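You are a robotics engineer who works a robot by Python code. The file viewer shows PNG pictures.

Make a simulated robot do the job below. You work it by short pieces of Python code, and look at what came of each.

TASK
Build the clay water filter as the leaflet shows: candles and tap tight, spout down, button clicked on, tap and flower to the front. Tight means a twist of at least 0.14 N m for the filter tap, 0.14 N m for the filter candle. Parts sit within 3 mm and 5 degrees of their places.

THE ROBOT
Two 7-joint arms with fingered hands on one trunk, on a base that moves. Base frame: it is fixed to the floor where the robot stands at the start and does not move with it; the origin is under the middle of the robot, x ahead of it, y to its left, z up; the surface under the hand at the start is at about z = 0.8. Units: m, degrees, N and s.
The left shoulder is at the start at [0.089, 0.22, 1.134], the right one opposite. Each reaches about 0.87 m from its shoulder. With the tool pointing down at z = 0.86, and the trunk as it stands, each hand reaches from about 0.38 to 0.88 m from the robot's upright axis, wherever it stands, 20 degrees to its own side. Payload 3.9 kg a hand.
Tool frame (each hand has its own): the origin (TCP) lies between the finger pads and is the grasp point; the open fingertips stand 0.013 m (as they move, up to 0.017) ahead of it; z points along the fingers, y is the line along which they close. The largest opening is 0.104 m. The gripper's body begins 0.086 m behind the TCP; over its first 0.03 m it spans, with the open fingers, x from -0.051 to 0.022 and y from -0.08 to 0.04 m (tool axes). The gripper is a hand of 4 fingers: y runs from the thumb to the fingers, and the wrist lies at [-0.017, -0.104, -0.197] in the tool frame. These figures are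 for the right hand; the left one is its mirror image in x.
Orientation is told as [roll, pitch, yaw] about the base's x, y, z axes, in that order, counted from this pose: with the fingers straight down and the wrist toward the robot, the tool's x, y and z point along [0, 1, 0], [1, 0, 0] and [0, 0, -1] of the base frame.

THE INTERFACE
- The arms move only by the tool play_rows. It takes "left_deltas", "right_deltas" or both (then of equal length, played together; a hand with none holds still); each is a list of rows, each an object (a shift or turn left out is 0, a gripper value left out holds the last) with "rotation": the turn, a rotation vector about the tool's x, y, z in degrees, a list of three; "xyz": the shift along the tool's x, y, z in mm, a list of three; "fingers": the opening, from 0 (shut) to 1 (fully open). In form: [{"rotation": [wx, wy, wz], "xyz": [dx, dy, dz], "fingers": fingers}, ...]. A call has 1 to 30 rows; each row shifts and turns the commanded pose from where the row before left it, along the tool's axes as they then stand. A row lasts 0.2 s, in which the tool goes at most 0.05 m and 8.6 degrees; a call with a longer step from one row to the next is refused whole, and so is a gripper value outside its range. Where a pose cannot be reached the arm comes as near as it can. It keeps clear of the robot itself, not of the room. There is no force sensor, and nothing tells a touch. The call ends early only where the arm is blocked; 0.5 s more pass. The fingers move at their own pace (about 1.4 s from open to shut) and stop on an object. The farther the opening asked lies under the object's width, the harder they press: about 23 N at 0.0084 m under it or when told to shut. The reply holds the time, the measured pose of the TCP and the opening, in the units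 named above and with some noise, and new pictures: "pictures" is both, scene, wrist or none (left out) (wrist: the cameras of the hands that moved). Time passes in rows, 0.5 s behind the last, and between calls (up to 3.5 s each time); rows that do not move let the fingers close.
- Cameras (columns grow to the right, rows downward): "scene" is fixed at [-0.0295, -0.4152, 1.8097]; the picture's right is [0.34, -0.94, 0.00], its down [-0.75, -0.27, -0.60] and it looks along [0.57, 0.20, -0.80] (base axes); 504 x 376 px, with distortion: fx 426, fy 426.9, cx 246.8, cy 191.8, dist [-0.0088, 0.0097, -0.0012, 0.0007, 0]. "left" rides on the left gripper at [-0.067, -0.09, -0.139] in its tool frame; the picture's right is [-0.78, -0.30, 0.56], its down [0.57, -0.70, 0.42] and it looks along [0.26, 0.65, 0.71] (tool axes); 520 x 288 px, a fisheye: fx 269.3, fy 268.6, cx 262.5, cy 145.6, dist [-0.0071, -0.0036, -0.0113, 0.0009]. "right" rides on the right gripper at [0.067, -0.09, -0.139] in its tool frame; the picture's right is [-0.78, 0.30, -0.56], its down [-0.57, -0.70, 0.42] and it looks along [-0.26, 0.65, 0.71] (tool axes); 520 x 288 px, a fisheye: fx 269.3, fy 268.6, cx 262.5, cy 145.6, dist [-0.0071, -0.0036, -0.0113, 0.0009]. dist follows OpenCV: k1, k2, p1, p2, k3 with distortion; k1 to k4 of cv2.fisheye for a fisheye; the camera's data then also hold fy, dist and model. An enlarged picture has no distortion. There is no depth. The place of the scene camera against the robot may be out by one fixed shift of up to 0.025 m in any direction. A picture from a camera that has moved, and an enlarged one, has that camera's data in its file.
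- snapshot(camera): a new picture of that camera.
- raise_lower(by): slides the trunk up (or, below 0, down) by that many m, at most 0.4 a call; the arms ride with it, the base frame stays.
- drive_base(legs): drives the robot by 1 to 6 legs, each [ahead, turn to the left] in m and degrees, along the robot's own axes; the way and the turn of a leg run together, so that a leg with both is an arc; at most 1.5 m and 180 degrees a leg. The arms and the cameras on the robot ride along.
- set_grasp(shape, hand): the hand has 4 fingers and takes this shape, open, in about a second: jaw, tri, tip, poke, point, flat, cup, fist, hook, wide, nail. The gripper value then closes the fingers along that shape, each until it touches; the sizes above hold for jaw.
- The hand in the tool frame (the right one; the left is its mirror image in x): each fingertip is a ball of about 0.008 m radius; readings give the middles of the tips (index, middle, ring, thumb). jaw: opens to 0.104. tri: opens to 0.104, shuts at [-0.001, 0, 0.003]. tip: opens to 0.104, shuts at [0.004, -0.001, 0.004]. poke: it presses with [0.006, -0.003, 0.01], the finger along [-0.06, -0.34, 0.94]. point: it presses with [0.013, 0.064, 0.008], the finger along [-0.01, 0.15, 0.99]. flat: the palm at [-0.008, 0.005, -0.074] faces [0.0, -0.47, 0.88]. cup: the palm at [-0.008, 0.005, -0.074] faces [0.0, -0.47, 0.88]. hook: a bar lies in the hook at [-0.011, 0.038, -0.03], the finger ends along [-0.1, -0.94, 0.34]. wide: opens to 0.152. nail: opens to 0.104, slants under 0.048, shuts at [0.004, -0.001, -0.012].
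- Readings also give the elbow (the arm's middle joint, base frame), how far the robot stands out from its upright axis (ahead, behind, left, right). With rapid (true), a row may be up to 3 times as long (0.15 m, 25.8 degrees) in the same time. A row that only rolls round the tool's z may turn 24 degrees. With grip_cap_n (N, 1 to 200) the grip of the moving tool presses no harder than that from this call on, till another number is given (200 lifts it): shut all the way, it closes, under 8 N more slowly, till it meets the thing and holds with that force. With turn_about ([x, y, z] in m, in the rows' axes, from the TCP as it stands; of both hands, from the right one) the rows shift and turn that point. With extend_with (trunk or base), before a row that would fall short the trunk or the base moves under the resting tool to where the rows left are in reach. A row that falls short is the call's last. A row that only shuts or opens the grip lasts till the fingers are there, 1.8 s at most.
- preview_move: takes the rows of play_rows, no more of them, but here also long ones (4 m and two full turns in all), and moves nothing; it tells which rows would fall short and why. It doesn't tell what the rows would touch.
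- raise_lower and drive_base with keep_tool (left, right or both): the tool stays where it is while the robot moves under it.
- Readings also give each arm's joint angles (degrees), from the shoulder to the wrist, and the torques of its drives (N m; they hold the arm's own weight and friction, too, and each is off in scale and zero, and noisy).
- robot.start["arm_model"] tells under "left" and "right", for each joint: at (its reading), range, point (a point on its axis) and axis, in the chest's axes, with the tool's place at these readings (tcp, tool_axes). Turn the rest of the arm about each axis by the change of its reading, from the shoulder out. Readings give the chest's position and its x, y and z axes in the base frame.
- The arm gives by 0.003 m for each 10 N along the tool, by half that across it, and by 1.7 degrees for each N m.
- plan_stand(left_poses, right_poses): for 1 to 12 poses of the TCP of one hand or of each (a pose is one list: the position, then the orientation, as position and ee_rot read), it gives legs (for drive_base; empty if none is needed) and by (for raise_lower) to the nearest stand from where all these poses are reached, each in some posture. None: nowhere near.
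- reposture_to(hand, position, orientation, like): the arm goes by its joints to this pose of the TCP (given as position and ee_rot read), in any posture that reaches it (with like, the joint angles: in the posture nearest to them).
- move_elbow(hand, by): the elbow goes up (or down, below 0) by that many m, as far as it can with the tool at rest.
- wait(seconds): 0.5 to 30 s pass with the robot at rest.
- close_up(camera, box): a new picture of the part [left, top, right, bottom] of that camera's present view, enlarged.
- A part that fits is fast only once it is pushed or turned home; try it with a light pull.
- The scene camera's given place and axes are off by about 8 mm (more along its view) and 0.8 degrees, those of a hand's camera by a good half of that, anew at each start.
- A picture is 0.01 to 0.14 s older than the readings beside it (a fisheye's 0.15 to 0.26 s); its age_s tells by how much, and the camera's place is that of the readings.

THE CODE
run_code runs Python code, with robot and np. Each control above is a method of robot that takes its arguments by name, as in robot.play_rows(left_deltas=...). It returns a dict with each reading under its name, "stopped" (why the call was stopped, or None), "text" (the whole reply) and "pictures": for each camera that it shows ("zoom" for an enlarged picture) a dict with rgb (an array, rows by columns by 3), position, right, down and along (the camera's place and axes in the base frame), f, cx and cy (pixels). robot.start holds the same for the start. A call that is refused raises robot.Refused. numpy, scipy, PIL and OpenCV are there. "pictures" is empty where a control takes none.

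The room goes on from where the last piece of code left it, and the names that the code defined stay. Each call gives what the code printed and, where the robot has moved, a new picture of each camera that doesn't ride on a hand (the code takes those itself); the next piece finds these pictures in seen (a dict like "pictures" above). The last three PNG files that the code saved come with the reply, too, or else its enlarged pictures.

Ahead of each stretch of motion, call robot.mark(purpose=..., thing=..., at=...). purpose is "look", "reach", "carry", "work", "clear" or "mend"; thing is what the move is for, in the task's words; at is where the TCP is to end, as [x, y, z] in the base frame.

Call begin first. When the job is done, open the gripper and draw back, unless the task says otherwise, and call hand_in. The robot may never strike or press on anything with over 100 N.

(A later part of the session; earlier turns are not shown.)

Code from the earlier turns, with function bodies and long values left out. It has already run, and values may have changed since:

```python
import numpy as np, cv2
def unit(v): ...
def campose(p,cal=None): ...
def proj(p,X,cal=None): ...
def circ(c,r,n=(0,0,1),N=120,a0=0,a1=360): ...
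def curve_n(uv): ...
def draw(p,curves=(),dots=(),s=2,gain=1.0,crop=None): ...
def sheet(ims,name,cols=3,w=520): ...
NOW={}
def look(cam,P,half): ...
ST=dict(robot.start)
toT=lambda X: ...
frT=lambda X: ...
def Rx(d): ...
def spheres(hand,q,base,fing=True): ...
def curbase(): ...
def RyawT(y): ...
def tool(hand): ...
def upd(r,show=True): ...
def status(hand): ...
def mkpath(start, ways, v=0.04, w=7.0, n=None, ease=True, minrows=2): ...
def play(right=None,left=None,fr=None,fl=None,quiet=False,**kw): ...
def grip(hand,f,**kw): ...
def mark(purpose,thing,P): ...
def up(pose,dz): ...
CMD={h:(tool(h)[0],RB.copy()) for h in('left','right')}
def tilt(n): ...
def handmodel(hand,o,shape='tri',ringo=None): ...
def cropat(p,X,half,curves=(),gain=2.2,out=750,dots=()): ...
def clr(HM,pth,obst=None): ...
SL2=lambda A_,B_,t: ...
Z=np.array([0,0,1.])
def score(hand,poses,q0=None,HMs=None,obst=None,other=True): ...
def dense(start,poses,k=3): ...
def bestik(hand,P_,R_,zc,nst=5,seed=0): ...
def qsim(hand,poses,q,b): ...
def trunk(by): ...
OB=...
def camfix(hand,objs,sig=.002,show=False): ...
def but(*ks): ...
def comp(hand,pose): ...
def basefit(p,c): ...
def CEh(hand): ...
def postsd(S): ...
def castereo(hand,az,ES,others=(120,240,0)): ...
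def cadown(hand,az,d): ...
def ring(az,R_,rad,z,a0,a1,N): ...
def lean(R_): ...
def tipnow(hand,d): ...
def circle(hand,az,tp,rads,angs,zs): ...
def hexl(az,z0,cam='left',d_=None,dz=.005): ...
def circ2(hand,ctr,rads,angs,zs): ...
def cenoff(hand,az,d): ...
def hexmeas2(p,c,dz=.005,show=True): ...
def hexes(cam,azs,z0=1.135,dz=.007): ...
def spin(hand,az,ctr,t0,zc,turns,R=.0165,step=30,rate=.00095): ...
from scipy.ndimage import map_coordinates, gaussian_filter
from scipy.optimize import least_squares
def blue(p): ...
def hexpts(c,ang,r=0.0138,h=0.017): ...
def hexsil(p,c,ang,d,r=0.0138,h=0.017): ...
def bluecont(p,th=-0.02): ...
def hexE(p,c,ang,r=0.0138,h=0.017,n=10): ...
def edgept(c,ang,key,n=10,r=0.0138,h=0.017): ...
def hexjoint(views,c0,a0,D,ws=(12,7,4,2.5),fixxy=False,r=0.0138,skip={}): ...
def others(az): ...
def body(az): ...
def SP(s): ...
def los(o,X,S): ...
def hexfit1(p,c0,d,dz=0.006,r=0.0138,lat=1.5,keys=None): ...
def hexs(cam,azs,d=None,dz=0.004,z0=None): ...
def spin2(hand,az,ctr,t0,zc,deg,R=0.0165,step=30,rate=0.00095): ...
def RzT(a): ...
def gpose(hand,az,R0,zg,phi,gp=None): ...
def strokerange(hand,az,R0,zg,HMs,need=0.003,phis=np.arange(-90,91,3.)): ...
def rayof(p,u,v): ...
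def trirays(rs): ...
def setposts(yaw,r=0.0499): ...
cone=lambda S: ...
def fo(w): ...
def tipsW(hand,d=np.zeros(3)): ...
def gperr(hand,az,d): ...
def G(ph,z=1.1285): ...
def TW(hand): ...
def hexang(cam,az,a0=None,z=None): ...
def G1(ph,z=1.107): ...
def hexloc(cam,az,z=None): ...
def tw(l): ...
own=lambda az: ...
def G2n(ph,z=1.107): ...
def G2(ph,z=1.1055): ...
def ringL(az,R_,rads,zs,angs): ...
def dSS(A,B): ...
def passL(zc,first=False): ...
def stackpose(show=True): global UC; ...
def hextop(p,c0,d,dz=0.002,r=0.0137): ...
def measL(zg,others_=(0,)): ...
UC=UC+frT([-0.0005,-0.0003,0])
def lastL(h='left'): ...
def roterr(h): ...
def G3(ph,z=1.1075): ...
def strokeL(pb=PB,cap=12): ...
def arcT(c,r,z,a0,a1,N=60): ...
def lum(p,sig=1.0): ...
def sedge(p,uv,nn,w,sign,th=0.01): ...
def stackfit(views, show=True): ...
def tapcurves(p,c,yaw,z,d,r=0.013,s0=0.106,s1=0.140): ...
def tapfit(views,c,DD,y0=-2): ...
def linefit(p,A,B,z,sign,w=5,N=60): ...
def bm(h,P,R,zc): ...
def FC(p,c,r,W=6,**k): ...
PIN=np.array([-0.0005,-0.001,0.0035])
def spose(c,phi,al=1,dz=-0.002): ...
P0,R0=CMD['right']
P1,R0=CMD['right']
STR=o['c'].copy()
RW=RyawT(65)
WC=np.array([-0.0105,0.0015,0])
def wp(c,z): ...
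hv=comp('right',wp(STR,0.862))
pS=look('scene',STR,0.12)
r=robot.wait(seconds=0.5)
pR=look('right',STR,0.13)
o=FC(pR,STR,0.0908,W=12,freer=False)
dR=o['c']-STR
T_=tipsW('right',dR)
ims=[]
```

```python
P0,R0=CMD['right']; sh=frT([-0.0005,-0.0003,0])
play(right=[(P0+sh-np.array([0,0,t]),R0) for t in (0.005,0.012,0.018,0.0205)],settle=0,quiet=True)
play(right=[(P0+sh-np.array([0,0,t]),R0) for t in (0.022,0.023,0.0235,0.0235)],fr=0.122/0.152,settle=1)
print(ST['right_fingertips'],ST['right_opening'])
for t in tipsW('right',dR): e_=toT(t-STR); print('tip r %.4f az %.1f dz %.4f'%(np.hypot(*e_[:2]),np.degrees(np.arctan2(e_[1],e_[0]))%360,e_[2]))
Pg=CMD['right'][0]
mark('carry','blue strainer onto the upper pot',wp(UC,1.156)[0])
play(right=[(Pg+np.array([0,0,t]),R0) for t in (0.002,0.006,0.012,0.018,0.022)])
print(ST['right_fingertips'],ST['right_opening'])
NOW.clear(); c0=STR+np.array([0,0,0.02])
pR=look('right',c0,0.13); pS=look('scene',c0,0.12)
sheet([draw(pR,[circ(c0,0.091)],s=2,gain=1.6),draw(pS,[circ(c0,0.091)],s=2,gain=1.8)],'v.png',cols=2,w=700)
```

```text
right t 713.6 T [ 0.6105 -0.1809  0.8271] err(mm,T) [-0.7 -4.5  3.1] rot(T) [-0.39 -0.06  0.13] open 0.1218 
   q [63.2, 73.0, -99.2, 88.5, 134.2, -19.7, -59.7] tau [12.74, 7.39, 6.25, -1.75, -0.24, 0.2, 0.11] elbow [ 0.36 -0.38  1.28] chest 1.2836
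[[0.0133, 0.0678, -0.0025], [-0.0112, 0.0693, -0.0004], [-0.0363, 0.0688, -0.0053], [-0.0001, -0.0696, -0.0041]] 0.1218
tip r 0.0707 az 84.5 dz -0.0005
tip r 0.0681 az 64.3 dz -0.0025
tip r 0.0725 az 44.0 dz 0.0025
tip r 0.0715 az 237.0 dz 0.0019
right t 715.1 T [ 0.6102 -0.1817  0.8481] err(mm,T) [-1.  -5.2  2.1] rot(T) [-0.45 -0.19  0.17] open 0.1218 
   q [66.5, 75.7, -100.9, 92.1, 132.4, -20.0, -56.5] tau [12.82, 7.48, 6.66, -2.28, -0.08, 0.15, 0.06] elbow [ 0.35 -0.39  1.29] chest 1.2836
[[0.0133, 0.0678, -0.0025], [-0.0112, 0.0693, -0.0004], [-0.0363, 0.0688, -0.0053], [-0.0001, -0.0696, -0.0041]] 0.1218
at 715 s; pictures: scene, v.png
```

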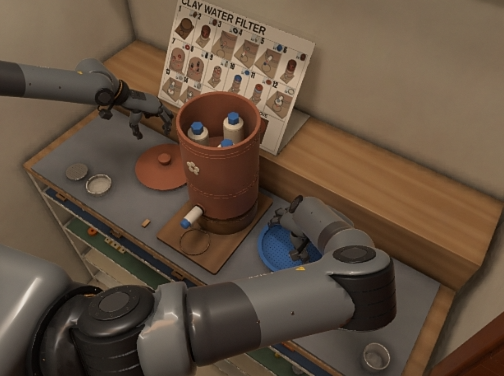

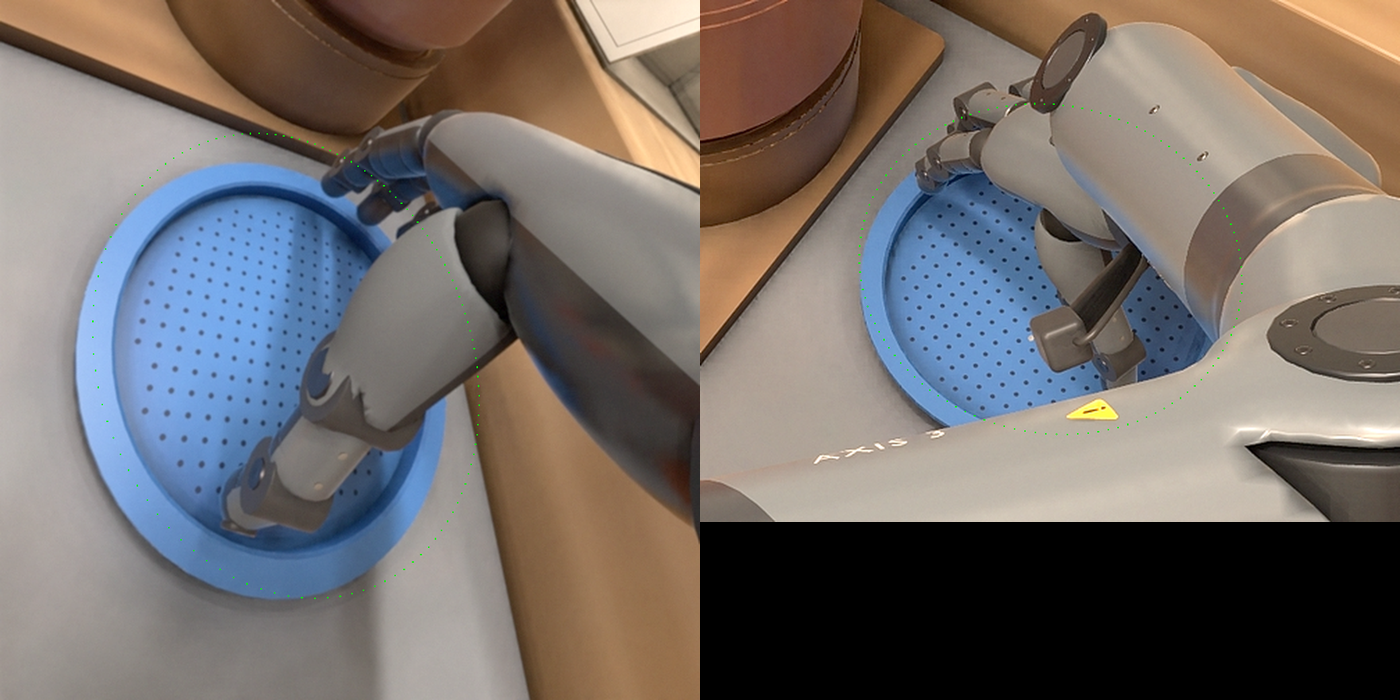

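```python
def u_(a): return np.array([np.cos(np.radians(a)),np.sin(np.radians(a)),0])
def bm2(h,P,R,zc):
    r_=bestik(h,frT(P),R,zc,nst=4)
    return None if (r_ is None or r_[1] is None) else (round(r_[0]),np.round(r_[1]).astype(int).tolist())
St=toT(STR); Ut=toT(UC)
for zc in (1.28,1.18,1.10):
    print('chest',zc)
    for ph in (135,150,165):
        R_=RyawT(ph-180)
        print('  ',ph,'L',bm2('left',St+0.084*u_(ph),R_,zc),'R',bm2('right',St-0.084*u_(ph),R_,zc))
print(ST['left_joint angles'],ST['right_joint angles'])
```

```text
chest 1.28
   135 L (19, [59, -4, -83, 57, 44, -37, 26]) R (45, [38, 60, -68, 85, 29, -70, 112])
   150 L (17, [58, -6, -86, 58, 29, -44, 54]) R (55, [38, 60, -69, 84, 26, -60, 101])
   165 L (10, [60, -13, -90, 53, 24, -52, 74]) R (-1, [16, 30, -18, 78, 5, -61, 52])
chest 1.18
   135 L (28, [67, 5, -79, 74, 48, -48, 31]) R (39, [48, 72, -72, 99, 40, -76, 111])
   150 L (25, [68, 2, -82, 76, 36, -55, 56]) R (45, [46, 72, -70, 99, 37, -66, 99])
   165 L (19, [71, -4, -86, 72, 33, -63, 76]) R (-1, [20, 45, -23, 94, 18, -73, 58])
chest 1.1
   135 L (32, [75, 9, -75, 82, 54, -55, 33]) R (35, [57, 80, -73, 106, 48, -80, 109])
   150 L (30, [78, 7, -80, 84, 45, -61, 57]) R (38, [55, 80, -71, 106, 46, -71, 96])
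   165 L (24, [83, 1, -84, 81, 43, -68, 77]) R (-1, [27, 60, -30, 102, 32, -77, 65])
[86.8, 50.6, -102.6, 81.8, 109.4, -26.3, -10.7] [66.5, 75.7, -100.9, 92.1, 132.4, -20.0, -56.5]
at 715 s; pictures: none, as the robot has not moved
```

```python
def two(c,ph,dz=0.0):
    RL=RyawT(ph-180)@Rx(-4); RR=RyawT(ph-180)@Rx(2)
    XL=c+frT(0.0842*u_(ph))+np.array([0,0,-0.0035+dz]); XR=c-frT(0.0838*u_(ph))+np.array([0,0,-0.0035+dz])
    return (XL-RL@(PIN*[-1,1,1]),RL),(XR-RR@PIN,RR)
HLs=handmodel('left',0.03); HRs=handmodel('right',0.03)
def Bz(dz): b=curbase().copy(); b[3]+=dz; return b
def SQ(s): return 'e%.3f m%.0f q6 %.0f dq%.0f env%.3f torso%.3f'%(s['e'],s['m'],s['q6'],s['dq'],s['env'],s['torso'])+' '+str(np.round(s['q']).astype(int).tolist())
def armS(h,q,b): S=spheres(h,q,b); return np.asarray(S) if not isinstance(S,tuple) else np.c_[S[0],S[1]]
OBs=but('strainer','posts')
for ph in (135,145):
    gL,gR=two(STR,ph); hL,hR=up(gL,0.125),up(gR,0.125)
    pL_=mkpath(CMD['left'],[(frT([0.52,0.19,1.02]),SL2(CMD['left'][1],hL[1],0.3)),(frT([0.435,0.04,1.03]),SL2(CMD['left'][1],hL[1],0.5)),(frT([0.47,-0.09,1.0]),SL2(CMD['left'][1],hL[1],0.8)),hL],v=0.04)
    pR_=mkpath(CMD['right'],[(CMD['right'][0]+frT([0.02,-0.02,0.08]),SL2(CMD['right'][1],hR[1],0.3)),hR],v=0.04,w=7)
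    sL=qsim('left',pL_,np.array(ST['left_joint angles']),Bz(0)); sR=qsim('right',pR_,np.array(ST['right_joint angles']),Bz(0))
    print(ph,len(pL_),len(pR_)); print(' L',SQ(sL),clr(HLs,dense(CMD['left'],pL_),OBs)); print(' R',SQ(sR),clr(HRs,dense(CMD['right'],pR_),OBs))
    print('  arm-pot L %.3f'%min(OB['pots'](armS('left',q,Bz(0))) for q in sL['Q']))
    s2L=qsim('left',[up(gL,0.02),gL],sL['q'],Bz(-0.10)); s2R=qsim('right',[up(gR,0.02),gR],sR['q'],Bz(-0.10))
    print(' L',SQ(s2L),clr(HLs,[gL],OBs)); print(' R',SQ(s2R),clr(HRs,[gR],OBs),'pair %.3f'%dSS(armS('left',s2L['q'],Bz(-.1)),armS('right',s2R['q'],Bz(-.1))))
    cs_=[STR+[0,0,z] for z in np.linspace(0.16,0.375,8)]+[STR+(np.r_[UC[:2],STR[2]]-STR)*t+[0,0,0.375] for t in np.linspace(0.1,1,8)]+[np.r_[UC[:2],1.165]]
    s3L=qsim('left',[two(c,ph)[0] for c in cs_],s2L['q'],Bz(0.05)); s3R=qsim('right',[two(c,ph)[1] for c in cs_],s2R['q'],Bz(0.05))
    print(' L',SQ(s3L),clr(HLs,[two(c,ph)[0] for c in cs_[:-1]],OBs)); print(' R',SQ(s3R),clr(HRs,[two(c,ph)[1] for c in cs_[:-1]],OBs),'pair %.3f'%min(dSS(armS('left',a,Bz(.05)),armS('right',b,Bz(.05))) for a,b in zip(s3L['Q'],s3R['Q'])))
```

```text
135 17 18
 L e0.000 m11 q6 18 dq14 env0.131 torso0.122 [87, 11, -100, 81, 52, -31, 55] {'pots': (7.7, 50)}
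 R e0.139 m2 q6 0 dq86 env0.023 torso0.189 [103, 68, -141, 102, 62, -51, 128] {'table': (20.7, 0)}
  arm-pot L 0.000
 L e0.000 m32 q6 30 dq3 env0.081 torso0.119 [84, 9, -100, 78, 50, -30, 54] {'pots': (7.7, 0), 'plate': (29.3, 0), 'table': (0.5, 0)}
 R e0.000 m9 q6 52 dq5 env0.027 torso0.195 [96, 68, -135, 100, 58, -52, 129] {'table': (1.4, 0), 'riser': (17.0, 0)} pair 0.036
 L e0.000 m33 q6 31 dq6 env0.171 torso0.121 [89, 54, -84, 111, 82, -40, 22] {'pots': (7.7, 0)}
 R e0.000 m14 q6 54 dq5 env0.121 torso0.165 [104, 54, -105, 97, 78, -85, 122] {} pair 0.017
145 17 17
 L e0.000 m11 q6 17 dq16 env0.131 torso0.119 [85, 9, -98, 82, 43, -40, 70] {'pots': (27.5, 32)}
 R e0.134 m3 q6 0 dq63 env0.023 torso0.192 [103, 68, -142, 101, 57, -45, 123] {'table': (20.9, 0), 'riser': (20.8, 50)}
  arm-pot L 0.033
 L e0.000 m30 q6 39 dq3 env0.081 torso0.115 [82, 7, -99, 79, 40, -39, 70] {'table': (0.5, 0)}
 R e0.000 m8 q6 46 dq5 env0.016 torso0.195 [96, 68, -136, 99, 54, -46, 124] {'table': (1.4, 0), 'riser': (4.5, 0)} pair 0.031
 L e0.000 m28 q6 40 dq7 env0.170 torso0.117 [87, 54, -82, 116, 67, -46, 43] {}
 R e0.000 m14 q6 48 dq5 env0.117 torso0.167 [103, 55, -105, 97, 75, -80, 114] {} pair 0.013
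at 715 s; pictures: none, as the robot has not moved
```

```python
def one(hand,c,az,al=-4,dz=0.0):
    R_=RyawT(az-180)@Rx(al); X=c+frT(0.0842*u_(az))+np.array([0,0,-0.0035+dz])
    return (X-R_@(PIN*([-1,1,1] if hand=='left' else [1,1,1])),R_)
cs_=[STR+[0,0,z] for z in np.linspace(0.16,0.375,8)]+[STR+(np.r_[UC[:2],STR[2]]-STR)*t+[0,0,0.375] for t in np.linspace(0.1,1,8)]+[np.r_[UC[:2],1.165]]
for az in (270,280,290,300):
    gR=one('right',STR,az); hR=up(gR,0.125)
    print(az,'best',bm2('right',toT(gR[0]),gR[1],1.18),bm2('right',toT(one('right',np.r_[UC[:2],1.2],az)[0]),gR[1],1.33))
    pR_=mkpath(CMD['right'],[(CMD['right'][0]+frT([0.0,-0.03,0.08]),SL2(CMD['right'][1],hR[1],0.4)),hR],v=0.04,w=7)
    sR=qsim('right',pR_,np.array(ST['right_joint angles']),Bz(0)); s2R=qsim('right',[up(gR,0.06),up(gR,0.02),gR],sR['q'],Bz(-0.10))
    s3R=qsim('right',[one('right',c,az) for c in cs_],s2R['q'],Bz(0.05))
    for s in (sR,s2R,s3R): print('   ',SQ(s))
    print('   ',clr(HRs,[gR],OBs))
print(robot.start['arm_model']['right']['joints'] if 'joints' in robot.start['arm_model']['right'] else robot.start['arm_model']['right'].keys())
```

```text
270 best (40, [25, 69, -25, 77, 112, -75, -79]) (41, [55, 70, -36, 99, 112, -74, -38])
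    e0.000 m21 q6 23 dq9 env0.079 torso0.220 [57, 83, -76, 77, 143, -62, -90]
    e0.000 m21 q6 62 dq4 env0.072 torso0.225 [53, 80, -73, 74, 142, -62, -91]
    e0.000 m23 q6 61 dq4 env0.103 torso0.215 [69, 77, -61, 99, 123, -61, -45]
    {'table': (0.5, 0)}
280 best (31, [35, 64, -31, 66, 112, -84, -89]) (33, [60, 64, -38, 88, 114, -82, -50])
    e0.000 m23 q6 23 dq9 env0.079 torso0.219 [58, 75, -72, 66, 140, -74, -97]
    e0.000 m24 q6 73 dq4 env0.048 torso0.217 [55, 72, -70, 63, 138, -73, -99]
    e0.000 m25 q6 71 dq4 env0.123 torso0.209 [69, 70, -58, 88, 125, -71, -57]
    {'table': (0.5, 0)}
290 best (23, [45, 58, -38, 52, 111, -92, -101]) (25, [66, 58, -42, 77, 117, -90, -62])
    e0.000 m24 q6 24 dq9 env0.080 torso0.209 [60, 66, -70, 53, 135, -85, -105]
    e0.000 m29 q6 85 dq5 env0.023 torso0.205 [58, 63, -67, 49, 133, -85, -107]
    e0.000 m15 q6 81 dq5 env0.130 torso0.200 [72, 62, -58, 76, 126, -81, -68]
    {'table': (0.5, 0), 'riser': (26.8, 0)}
300 best (-1, [57, 47, -39, 30, 102, -102, -116]) (18, [74, 52, -47, 63, 119, -97, -74])
    e0.000 m18 q6 24 dq12 env0.080 torso0.192 [64, 54, -68, 34, 129, -97, -116]
    e0.000 m16 q6 97 dq11 env0.004 torso0.180 [64, 46, -64, 22, 122, -99, -121]
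    e0.000 m6 q6 90 dq10 env0.122 torso0.186 [76, 54, -60, 63, 127, -90, -79]
    {'table': (0.5, 0), 'riser': (6.0, 0)}
dict_keys(['at', 'range', 'point', 'axis', 'slides', 'tcp', 'tool_axes'])
at 715 s; pictures: none, as the robot has not moved
```

```python
AZL,AZR=143,283
gL=one('left',STR,AZL); gR=one('right',STR,AZR); hL,hR=up(gL,0.125),up(gR,0.125)
for y1,y2,y3,a2,z2 in ((-40,-50,-45,0.435,1.03),(-50,-62,-52,0.44,1.03),(-50,-60,-50,0.45,1.06),(-45,-55,-48,0.44,1.0)):
    pL_=mkpath(CMD['left'],[(frT([0.52,0.19,z2-0.01]),RyawT(y1)),(frT([a2,0.04,z2]),RyawT(y2)@Rx(-2)),(frT([0.47,-0.085,z2-0.03]),RyawT(y3)@Rx(-3)),hL],v=0.04)
    sL=qsim('left',pL_,np.array(ST['left_joint angles']),Bz(0))
    print(len(pL_),SQ(sL),clr(handmodel('left',0.04),dense(CMD['left'],pL_),OBs),'arm-pot %.3f'%min(OB['pots'](armS('left',q,Bz(0))) for q in sL['Q']))
    print(np.round(sL['Q'])[::3].astype(int).tolist())
print(robot.start['arm_model']['left']['range'])
```

```text
17 e0.000 m13 q6 19 dq11 env0.130 torso0.119 [84, 9, -97, 82, 44, -40, 65] {'pots': (26.4, 19)} arm-pot 0.028
[[87, 51, -103, 82, 109, -26, -11], [97, 59, -112, 103, 93, -20, 11], [98, 64, -112, 123, 65, -23, 38], [92, 58, -104, 131, 48, -32, 53], [89, 36, -98, 118, 43, -40, 63], [85, 17, -97, 95, 41, -42, 67]]
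17 e0.000 m16 q6 23 dq9 env0.130 torso0.118 [81, 9, -94, 82, 43, -42, 62] {'pots': (24.2, 19)} arm-pot 0.026
[[87, 51, -103, 82, 109, -26, -11], [92, 59, -105, 101, 102, -25, -4], [97, 64, -107, 119, 88, -23, 8], [95, 57, -104, 128, 67, -25, 29], [88, 37, -97, 116, 52, -35, 49], [82, 17, -94, 95, 43, -43, 61]]
17 e0.000 m16 q6 26 dq11 env0.133 torso0.119 [83, 9, -97, 82, 44, -40, 65] {'pots': (17.7, 28)} arm-pot 0.021
[[87, 51, -103, 82, 109, -26, -11], [94, 61, -104, 102, 104, -27, -5], [99, 66, -104, 120, 95, -27, 4], [100, 57, -103, 128, 74, -27, 27], [93, 36, -97, 117, 54, -36, 53], [87, 17, -96, 95, 44, -42, 65]]
16 e0.000 m17 q6 18 dq11 env0.128 torso0.118 [80, 9, -93, 82, 42, -42, 62] {'pots': (24.0, 18)} arm-pot 0.027
[[87, 51, -103, 82, 109, -26, -11], [94, 58, -111, 103, 94, -20, 6], [94, 62, -112, 121, 64, -20, 32], [87, 53, -103, 126, 49, -29, 45], [81, 30, -97, 110, 40, -40, 58], [80, 12, -94, 86, 41, -43, 62]]
[[-66.0, 170.0], [-23.0, 147.0], [-147.0, 147.0], [2.0, 144.0], [-164.0, 164.0], [-115.0, 115.0], [-172.0, 172.0]]
at 715 s; pictures: none, as the robot has not moved
```

```python
hLc,hRc=comp('left',up(gL,0.135)),comp('right',up(gR,0.135))
pL_=mkpath(CMD['left'],[(frT([0.52,0.19,1.02]),RyawT(-50)),(frT([0.44,0.04,1.03]),RyawT(-62)@Rx(-2)),(frT([0.468,-0.088,1.0]),RyawT(-52)@Rx(-3)),hLc],v=0.04)
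pR_=mkpath(CMD['right'],[(CMD['right'][0]+frT([0.003,-0.025,0.08]),SL2(CMD['right'][1],hRc[1],0.35)),hRc],n=12)
mark('reach','blue strainer, by its rim with both hands',gR[0])
play(right=pR_,left=pL_,fl=fo(0.03),settle=0)
r=robot.set_grasp(shape='tri',hand='right'); upd(r,False)
print(toT(CMD['left'][0]),toT(CMD['right'][0]))
```

```text
right t 719.1 T [ 0.639  -0.2625  0.9658] err(mm,T) [-1.1 -1.8  2.5] rot(T) [-0.3   0.08  0.17] open 0.1218 
   q [66.4, 74.7, -83.0, 63.4, 144.9, -75.4, -100.8] tau [14.53, 8.7, 7.32, -2.82, 0.23, -0.33, 0.13] elbow [ 0.36 -0.38  1.3 ] chest 1.2825
left t 719.1 T [ 0.5508 -0.1338  0.9647] err(mm,T) [-3.5 -0.1  0.9] rot(T) [ 0.16  0.08 -0.29] open 0.0303 
   q [85.1, 10.6, -96.5, 84.6, 44.6, -40.5, 65.6] tau [17.57, 4.82, 8.7, 0.31, -0.97, 0.25, 0.1] elbow [0.32 0.25 1.25] chest 1.2825
[ 0.5544 -0.1337  0.9638] [ 0.6401 -0.2607  0.9633]
at 720 s; pictures: scene
```

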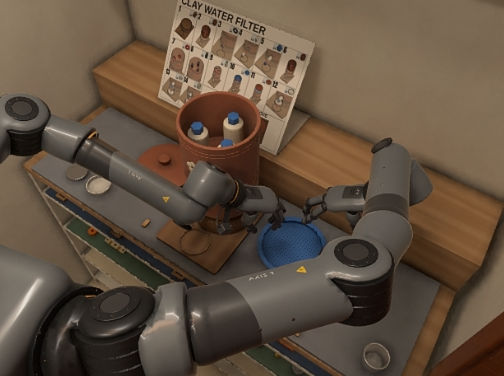

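```python
qL=np.array(ST['left_joint angles']); qR=np.array(ST['right_joint angles'])
print([round(min(OB[k](armS(h,q,Bz(-0.09))) for k in ('pots','tap','riser')),3) for h,q in (('left',qL),('right',qR))])
trunk(-0.09)
play(left=mkpath(CMD['left'],[up(CMD['left'],-0.024)],n=5),right=mkpath(CMD['right'],[up(CMD['right'],-0.024)],n=5),fr=fo(0.03),settle=3)
def rimcheck(show=True):
    NOW.clear(); out={}; ims=[]
    for h in ('left','right'):
        p=look(h,STR,0.12); o=FC(p,STR,0.0908,W=14,freer=False); d_=o['c']-STR
        try: d_=camfix(h,[(STR+0*d_,0.0908),(STR-[0,0,0.0115],0.0775)])
        except Exception as ex: print(ex)
        out[h]=d_; T_=tipsW(h,d_)[[0,1,3]]
        print(h,'d',(toT(d_)*1e3).round(1),(toT(o['c']-STR)*1e3).round(1),o['k'],['r %.4f az %.0f dz %.4f'%(np.hypot(*toT(t-STR)[:2]),np.degrees(np.arctan2(*toT(t-STR)[[1,0]]))%360,t[2]-STR[2]) for t in T_])
        ims.append(draw(p,[circ(STR+d_,0.0908)],s=2,gain=1.6))
    return out,ims
DH,ims=rimcheck()
for h,oth in (('left','right'),('right','left')):
    T_=tipsW(h,DH[h])[[0,1,3]]+DH[oth]; X=T_.mean(0)-[0,0,0.008]; p=look(oth,X,0.05)
    ims.append(cropat(p,X,0.045,[circ(t,0.007,unit(campose(p)[0]-t),N=30) for t in T_]+[circ(STR+DH[oth],0.0908,N=300)],gain=1.8))
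sheet(ims,'v.png',cols=2,w=620)
```

```text
[0.031, 0.058]
dz -0.08779999999999988
left t 724.0 T [ 0.5507 -0.1353  0.8737] err(mm,T) [-3.6 -1.6 -0.1] rot(T) [ 0.1  -0.01 -0.34] open 0.0303 
   q [84.8, 10.6, -96.8, 84.3, 44.1, -40.2, 65.8] tau [17.49, 4.21, 9.11, -0.38, -1.02, 0.4, 0.06] elbow [0.32 0.25 1.17] chest 1.1947
right t 724.0 T [ 0.6393 -0.263   0.8767] err(mm,T) [-0.8 -2.3  3.4] rot(T) [-0.27  0.13  0.1 ] open 0.0965 
   q [66.6, 74.6, -83.6, 63.3, 145.2, -75.2, -101.1] tau [14.15, 8.59, 6.47, -2.86, 0.23, -0.25, 0.06] elbow [ 0.36 -0.38  1.21] chest 1.1947
right t 727.6 T [ 0.6408 -0.2634  0.8519] err(mm,T) [ 0.7 -2.8  2.6] rot(T) [-0.3   0.19  0.05] open 0.0303 
   q [64.1, 71.8, -82.8, 60.2, 144.8, -74.6, -103.0] tau [14.42, 9.34, 5.98, -2.49, 0.25, -0.33, 0.08] elbow [ 0.36 -0.37  1.19] chest 1.1947
left t 727.6 T [ 0.5499 -0.1343  0.8505] err(mm,T) [-4.5 -0.6  0.7] rot(T) [ 0.22 -0.05 -0.25] open 0.0303 
   q [82.0, 9.0, -97.9, 81.7, 41.3, -38.9, 66.3] tau [17.65, 4.06, 8.5, -0.12, -0.96, 0.35, 0.05] elbow [0.32 0.25 1.15] chest 1.1947
world seen shifted by (T mm) [-0.4 -2.2 -0.4] +- [0.4 0.6 0.6] [(54, [-0.6, -1.5]), (39, [-1.6, -2.3])]
left d [-0.4 -2.2 -0.4] [-0.7 -1.5  0. ] 48 ['r 0.0651 az 153 dz 0.0185', 'r 0.0643 az 135 dz 0.0186', 'r 0.1108 az 144 dz 0.0172']
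world seen shifted by (T mm) [ 0.5 -1.   0.9] +- [0.2 0.6 0.7] [(54, [1.5, -3.1]), (36, [-1.8, 3.4])]
right d [ 0.5 -1.   0.9] [ 1.5 -3.   0. ] 53 ['r 0.0589 az 276 dz 0.0189', 'r 0.0591 az 295 dz 0.0194', 'r 0.1053 az 284 dz 0.0167']
at 728 s; pictures: scene, v.png
```

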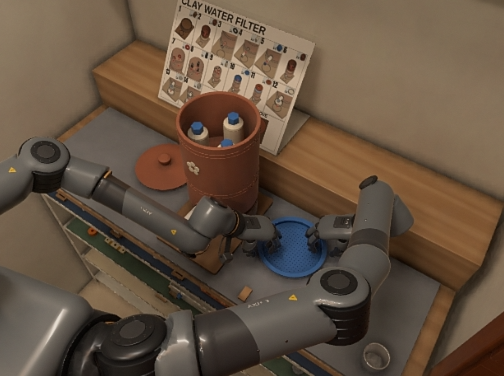

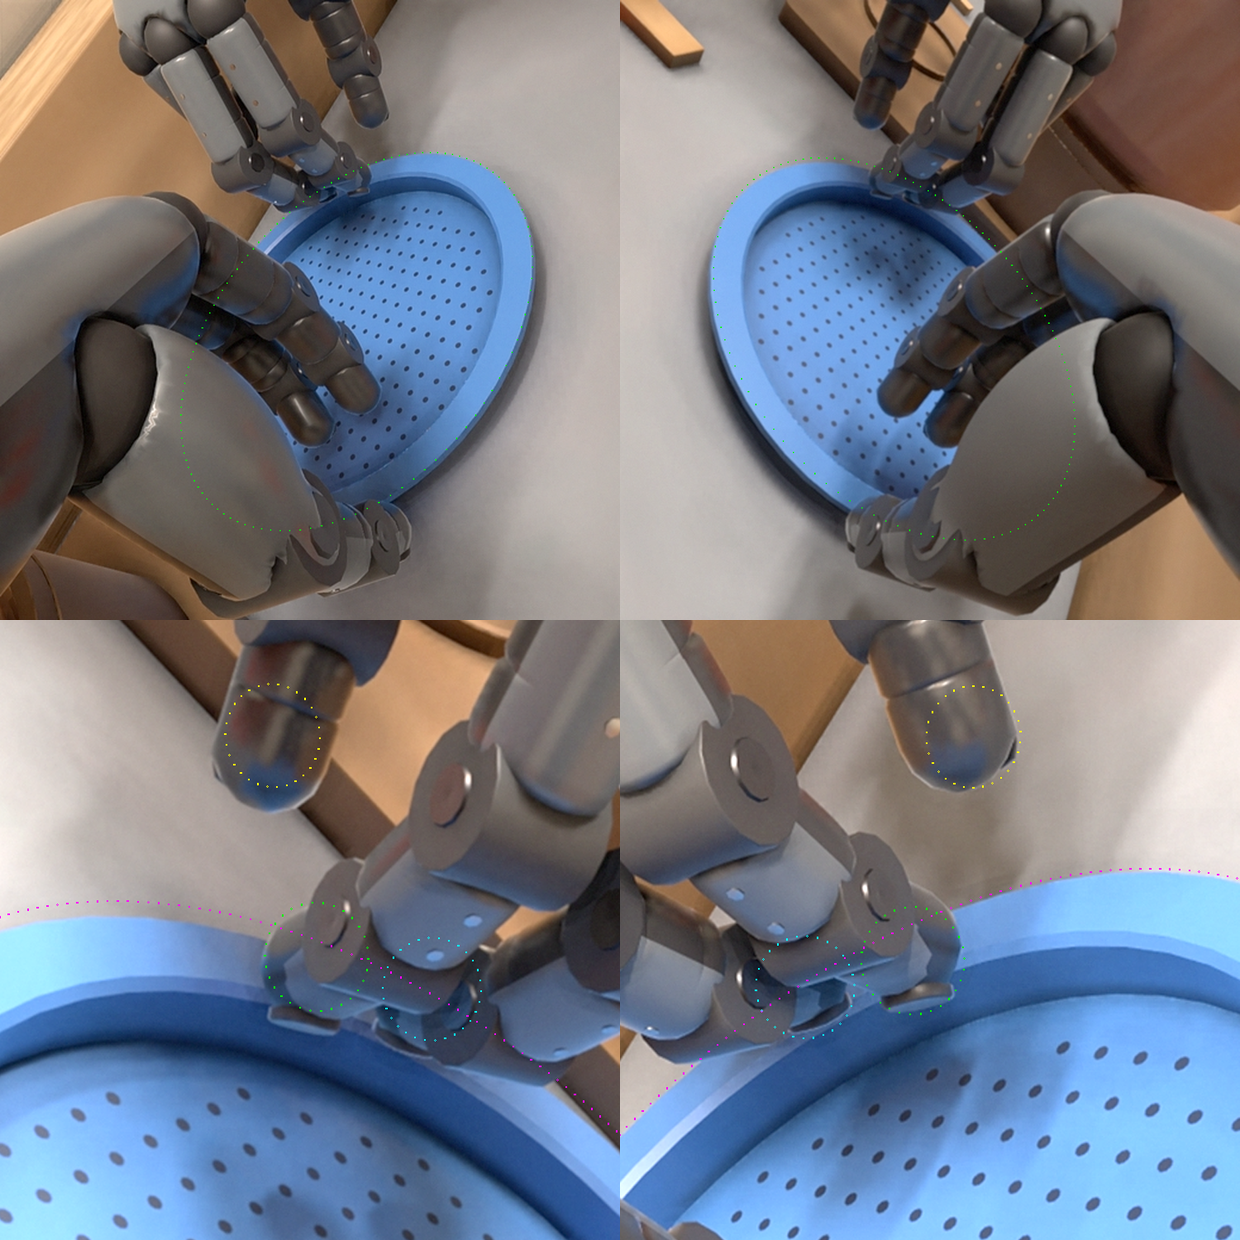

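```python
def blu(p):
    if 'blu' not in p: p['blu']=blue(p)
    return p['blu']
def strfit(cam,c,n=Z,d0=np.zeros(3),tiltfree=False,ws=(10,6,3,2),show=None,p=None):
    p=look(cam,c,0.12) if p is None else p; o=campose(p)[0]; B=blu(p)
    azc=np.degrees(np.arctan2(*toT(o-c)[[1,0]])); t=np.radians(np.arange(0,360,2.))
    def geo(x):
        nn=unit(n+frT([x[3],x[4],0])/57.3); e1=unit(np.cross(frT([0,1,0]),nn)); e2=np.cross(nn,e1); U=np.outer(np.cos(t),e1)+np.outer(np.sin(t),e2); cc=c+d0+x[:3]/1e3
        return [cc+0.0908*U, cc+0.0777*U-0.002*nn, cc+0.0777*U-0.0115*nn],cc,nn
    far=np.cos(t-np.radians(azc))<-0.3; notnear=np.cos(t-np.radians(azc))<0.2
    x=np.zeros(5); H_,W_=B.shape
    for w in ws:
        ob=[]
        for j,X in enumerate(geo(x)[0]):
            uv=proj(p,X); nn=curve_n(uv); cu=proj(p,geo(x)[1][None])[0]; nn=nn*np.sign(((uv-cu)*nn).sum(1))[:,None]
            bs=lambda q:map_coordinates(B,[q[:,1],q[:,0]],order=1,mode='nearest')
            if j==0:
                s=np.arange(-w,w+.01,0.2); g=np.array([bs(uv+(k-0.6)*nn)-bs(uv+(k+0.6)*nn) for k in s]); i=g.argmax(0); q=uv+s[i][:,None]*nn
                ok=(i>0)&(i<len(s)-1)&(g.max(0)>0.03)&notnear&(bs(q-4*nn)>0.12)&(bs(q-9*nn)>0.12)&(bs(q+4*nn)<0.03)
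            else:
                q,ok=sedge(p,uv,nn,min(w,4),+1 if j==1 else -1,th=0.04); ok&=far&(bs(q-3*nn)>0.12)&(bs(q+3*nn)>0.12)&(w<8)
            ob.append((q,nn,ok))
        f=lambda y:np.concatenate([(((proj(p,X)-q)*nn).sum(1))[ok] for X,(q,nn,ok) in zip(geo(y)[0],ob)]+[y[:3]*0.15,y[3:]*(0.1 if tiltfree else 50)])
        s_=least_squares(f,x,loss='soft_l1',f_scale=0.4); x=s_.x
    C,cc,nn=geo(x); sd=np.sqrt(np.diag(np.linalg.inv(s_.jac.T@s_.jac)))*0.4
    print(cam,'strainer seen at',(toT(cc-c)*1e3).round(1),'tilt',np.round(tilt(nn),2),'n',[int(o_[2].sum()) for o_ in ob],'res',np.median(abs(s_.fun)).round(2),'sd',sd.round(2))
    return cc,nn,draw(p,C,s=2,gain=1.6)
ims=[]
for h,d0 in (('left',frT([-0.0007,-0.0015,0])),('right',frT([0.0015,-0.003,0]))):
    cc,nn,im=strfit(h,STR,d0=d0); DH[h]=cc-STR; ims.append(im)
    print(['r %.4f az %.0f dz %.4f'%(np.hypot(*toT(t-STR)[:2]),np.degrees(np.arctan2(*toT(t-STR)[[1,0]]))%360,t[2]-STR[2]) for t in tipsW(h,DH[h])[[0,1,3]]])
sheet(ims,'v.png',cols=2,w=700)
```

```text
left strainer seen at [ 2.4 -3.7 -2.1] tilt [ 0. -0.] n [32, 32, 29] res 0.43 sd [0.59 0.73 0.59 0.01 0.01]
['r 0.0683 az 153 dz 0.0202', 'r 0.0674 az 135 dz 0.0203', 'r 0.1140 az 144 dz 0.0189']
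right strainer seen at [  4.5 -13.    6.7] tilt [0. 0.] n [31, 21, 23] res 0.51 sd [0.1  1.14 0.72 0.01 0.01]
['r 0.0466 az 272 dz 0.0131', 'r 0.0465 az 296 dz 0.0137', 'r 0.0927 az 283 dz 0.0109']
at 728 s; pictures: v.png
```

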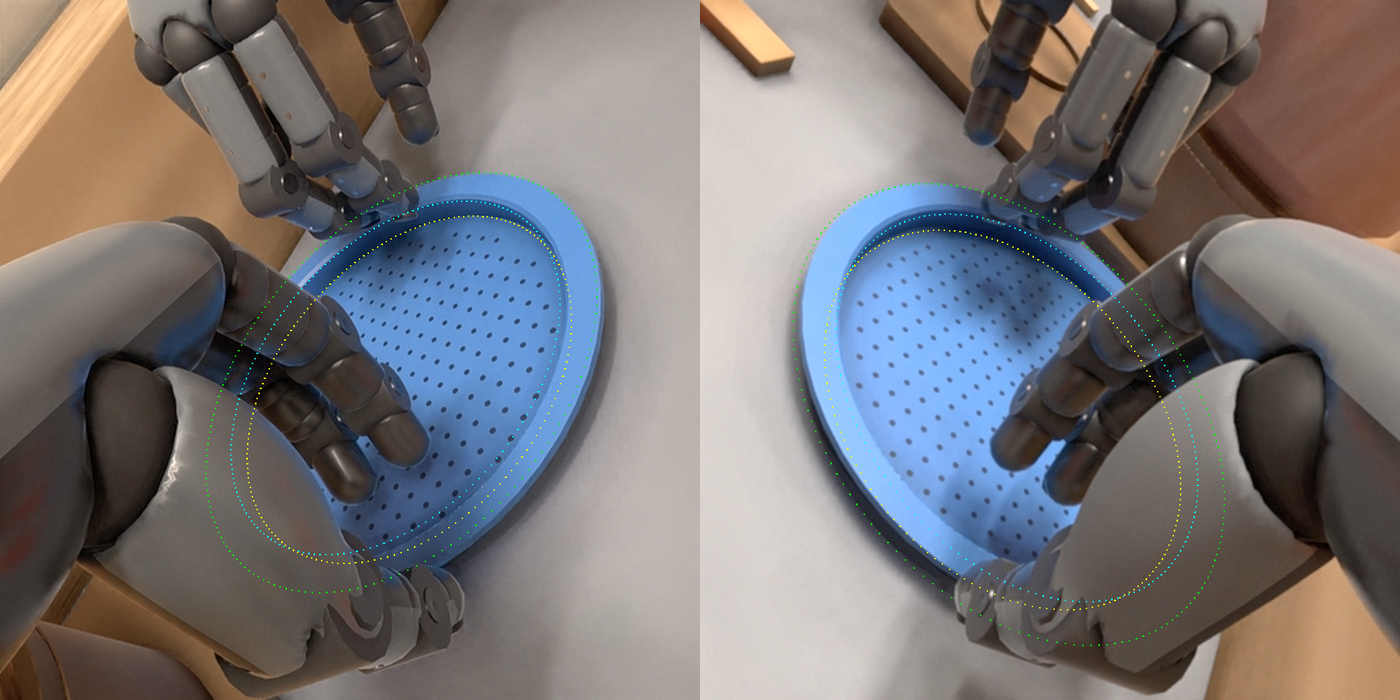

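```python
DH={'left':frT([-0.0006,-0.0018,-0.0003]),'right':frT([0.0013,-0.0026,-0.0003])}
def tiprep(h,c=None):
    c=STR if c is None else c
    T_=tipsW(h,DH[h])[[0,1,3]]; E=[toT(t-c) for t in T_]; r=[np.hypot(*e[:2]) for e in E]
    print(h,['r %.4f dz %.4f'%(a,e[2]) for a,e in zip(r,E)]); return ((r[0]+r[1])/2+r[2])/2,(E[0][2]+E[1][2])/2
tg={}
for h,az in (('left',AZL),('right',AZR)):
    rm,dz=tiprep(h); P0,R0=CMD[h]; dxy=frT(u_(az))*(0.0843-rm); dzz=-0.003-dz
    tg[h]=[(P0+dxy*a+np.array([0,0,dzz*b]),R0) for a,b in ((0.4,0.2),(0.85,0.5),(1,0.78),(1,0.94),(1,1))]
play(left=tg['left'],right=tg['right'])
for h in ('left','right'): tiprep(h)
NOW.clear(); ims=[]
for h,oth in (('left','right'),('right','left')):
    T_=tipsW(h,DH[h])[[0,1,3]]; X=T_.mean(0)
    for cam in (oth,h):
        p=look(cam,X,0.05); ims.append(cropat(p,X,0.04,[circ(t+DH[cam],0.007,unit(campose(p)[0]-t),N=30) for t in T_]+[circ(STR+DH[cam],0.0908,N=300)],gain=1.8))
sheet(ims,'v.png',cols=2,w=560)
```

```text
left ['r 0.0647 dz 0.0184', 'r 0.0639 dz 0.0185', 'r 0.1104 dz 0.0170']
right ['r 0.0572 dz 0.0201', 'r 0.0573 dz 0.0207', 'r 0.1036 dz 0.0179']
right t 729.0 T [ 0.6397 -0.2675  0.8287] err(mm,T) [-1.3 -3.   2.8] rot(T) [-0.36  0.04  0.02] open 0.031 
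   q [59.8, 68.6, -78.4, 55.9, 142.1, -75.2, -104.6] tau [15.05, 10.14, 5.94, -2.1, 0.25, -0.33, 0.07] elbow [ 0.37 -0.37  1.18] chest 1.1956
left t 729.0 T [ 0.552  -0.1355  0.8294] err(mm,T) [-4.8  0.   1. ] rot(T) [ 0.1  -0.04 -0.29] open 0.0303 
   q [79.6, 6.7, -99.0, 77.7, 39.6, -37.2, 66.1] tau [17.77, 3.34, 8.75, 0.64, -0.86, 0.35, 0.01] elbow [0.31 0.24 1.14] chest 1.1956
left ['r 0.0623 dz -0.0027', 'r 0.0615 dz -0.0026', 'r 0.1079 dz -0.0041']
right ['r 0.0611 dz -0.0031', 'r 0.0606 dz -0.0026', 'r 0.1073 dz -0.0053']
at 729 s; pictures: scene, v.png
```

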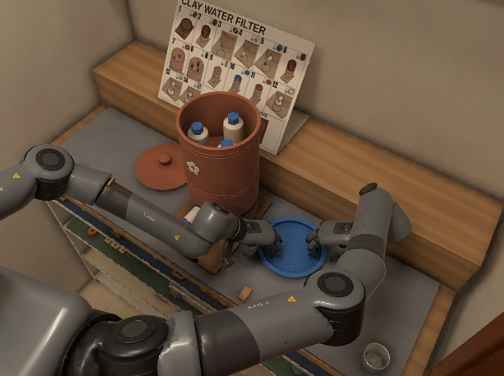

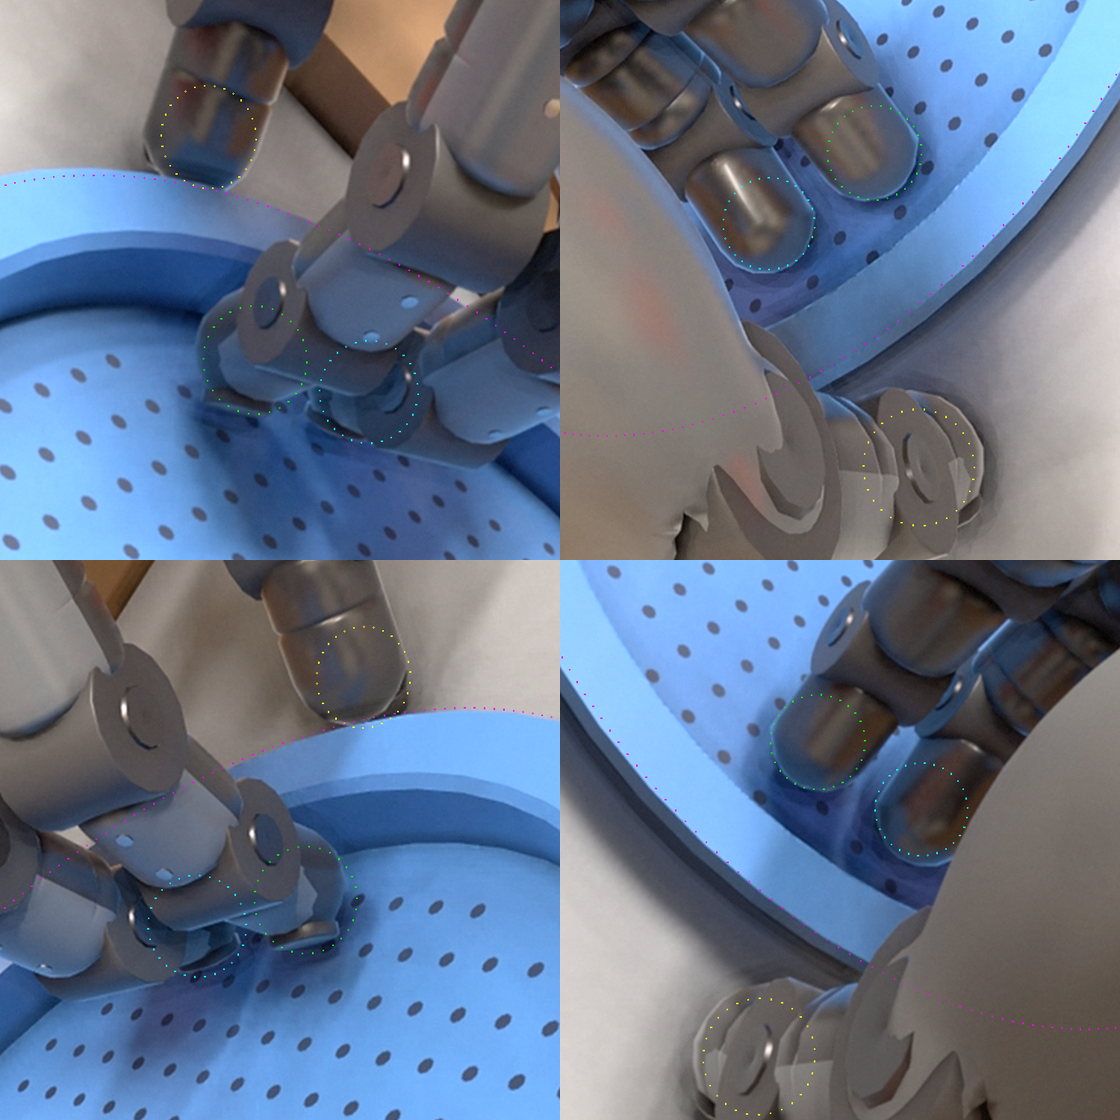

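```python
row=[{'xyz':[0,0,0],'fingers':0.0}]
r=robot.play_rows(left_deltas=row,right_deltas=row,grip_cap_n=9); upd(r,False)
for h in ('left','right'): status(h); print(ST[h+'_fingertips']); tiprep(h)
NOW.clear(); ims=[]
for h,oth in (('left','right'),('right','left')):
    T_=tipsW(h,DH[h])[[0,1,3]]; X=T_.mean(0)
    for cam in (oth,h):
        p=look(cam,X,0.05); ims.append(cropat(p,X,0.04,[circ(STR+DH[cam],0.0908,N=300)],gain=1.8))
sheet(ims,'v.png',cols=2,w=560)
```

```text
left t 730.9 T [ 0.5523 -0.1358  0.8289] err(mm,T) [-4.5 -0.3  0.6] rot(T) [ 0.1  -0.03 -0.32] open 0.01 
   q [79.5, 6.6, -99.0, 77.5, 39.6, -37.1, 66.0] tau [18.17, 3.32, 8.32, 0.51, -0.77, 0.25, 0.13] elbow [0.31 0.24 1.13] chest 1.1956
[[-0.0085, 0.0106, 0.0034], [0.011, 0.0116, 0.0037], [0.0298, -0.0074, -0.0616], [0.0002, -0.0128, 0.0014]]
left ['r 0.0738 dz -0.0031', 'r 0.0726 dz -0.0033', 'r 0.0966 dz -0.0027']
right t 730.9 T [ 0.6397 -0.2673  0.8288] err(mm,T) [-1.3 -2.9  2.9] rot(T) [-0.34  0.04  0.05] open 0.0094 
   q [59.8, 68.6, -78.4, 56.0, 142.1, -75.2, -104.6] tau [14.2, 10.05, 6.02, -2.99, -0.01, -0.3, 0.05] elbow [ 0.37 -0.37  1.18] chest 1.1956
[[0.0078, 0.0107, 0.0043], [-0.0112, 0.012, 0.0043], [-0.0306, -0.0065, -0.0586], [0.0001, -0.0127, 0.0018]]
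right ['r 0.0730 dz -0.0042', 'r 0.0718 dz -0.0042', 'r 0.0959 dz -0.0032']
at 731 s; pictures: scene, v.png
```

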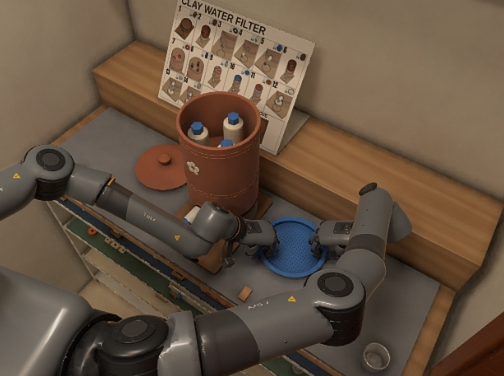

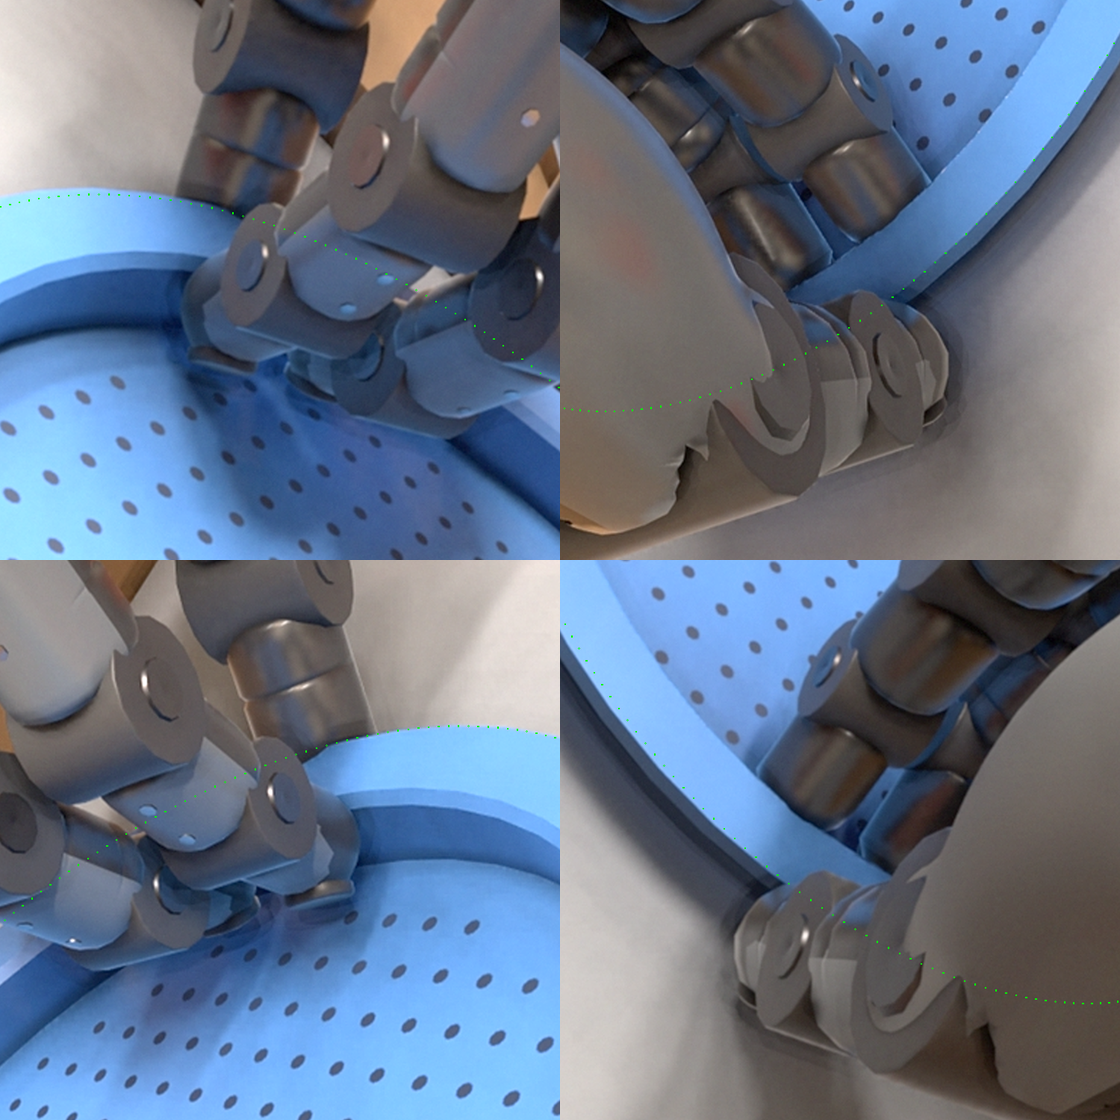

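```python
REL0=tool('left')[0]-tool('right')[0]; GL0,GR0=CMD['left'],CMD['right']; TL0,TR0=tool('left'),tool('right')
mark('carry','blue strainer onto the upper pot',gR[0]+(np.r_[UC[:2],1.1636]-STR))
zs=(0.002,0.007,0.015,0.025,0.034,0.04)
play(left=[up(GL0,t) for t in zs],right=[up(GR0,t) for t in zs])
def relrep():
    print('rel change',(toT(tool('left')[0]-tool('right')[0]-REL0)*1e3).round(1)); 
    for h in ('left','right'): print(h,ST[h+'_opening'],[ST[h+'_fingertips'][i] for i in (0,1,3)])
relrep()
NOW.clear(); c0=STR+np.array([0,0,0.04])
sheet([draw(look(c_,c0,0.125),[circ(c0+DH.get(c_,0*c0),0.0908)],s=2,gain=1.7) for c_ in ('left','right','scene')],'v.png',cols=3,w=500)
```

```text
right t 732.7 T [ 0.6407 -0.2667  0.8688] err(mm,T) [-0.3 -2.3  2.9] rot(T) [-0.37  0.14  0.02] open 0.0094 
   q [64.3, 73.9, -80.3, 62.0, 143.4, -76.2, -101.0] tau [13.95, 9.45, 6.6, -2.75, 0.14, -0.39, 0.07] elbow [ 0.36 -0.38  1.2 ] chest 1.1905
left t 732.7 T [ 0.5538 -0.1366  0.8683] err(mm,T) [-3.  -1.1  0. ] rot(T) [ 0.07  0.02 -0.29] open 0.0094 
   q [84.8, 10.0, -96.8, 83.4, 44.5, -39.9, 65.4] tau [17.58, 4.64, 9.2, -0.46, -0.98, 0.41, 0.01] elbow [0.32 0.25 1.16] chest 1.1905
rel change [ 0.6 -1.4 -0.6]
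left 0.0094 [[-0.0085, 0.0106, 0.0034], [0.011, 0.0116, 0.0037], [0.0002, -0.0128, 0.0014]]
right 0.0094 [[0.0081, 0.0108, 0.0026], [-0.0112, 0.012, 0.0043], [0.0001, -0.0127, 0.0018]]
at 733 s; pictures: scene, v.png
```

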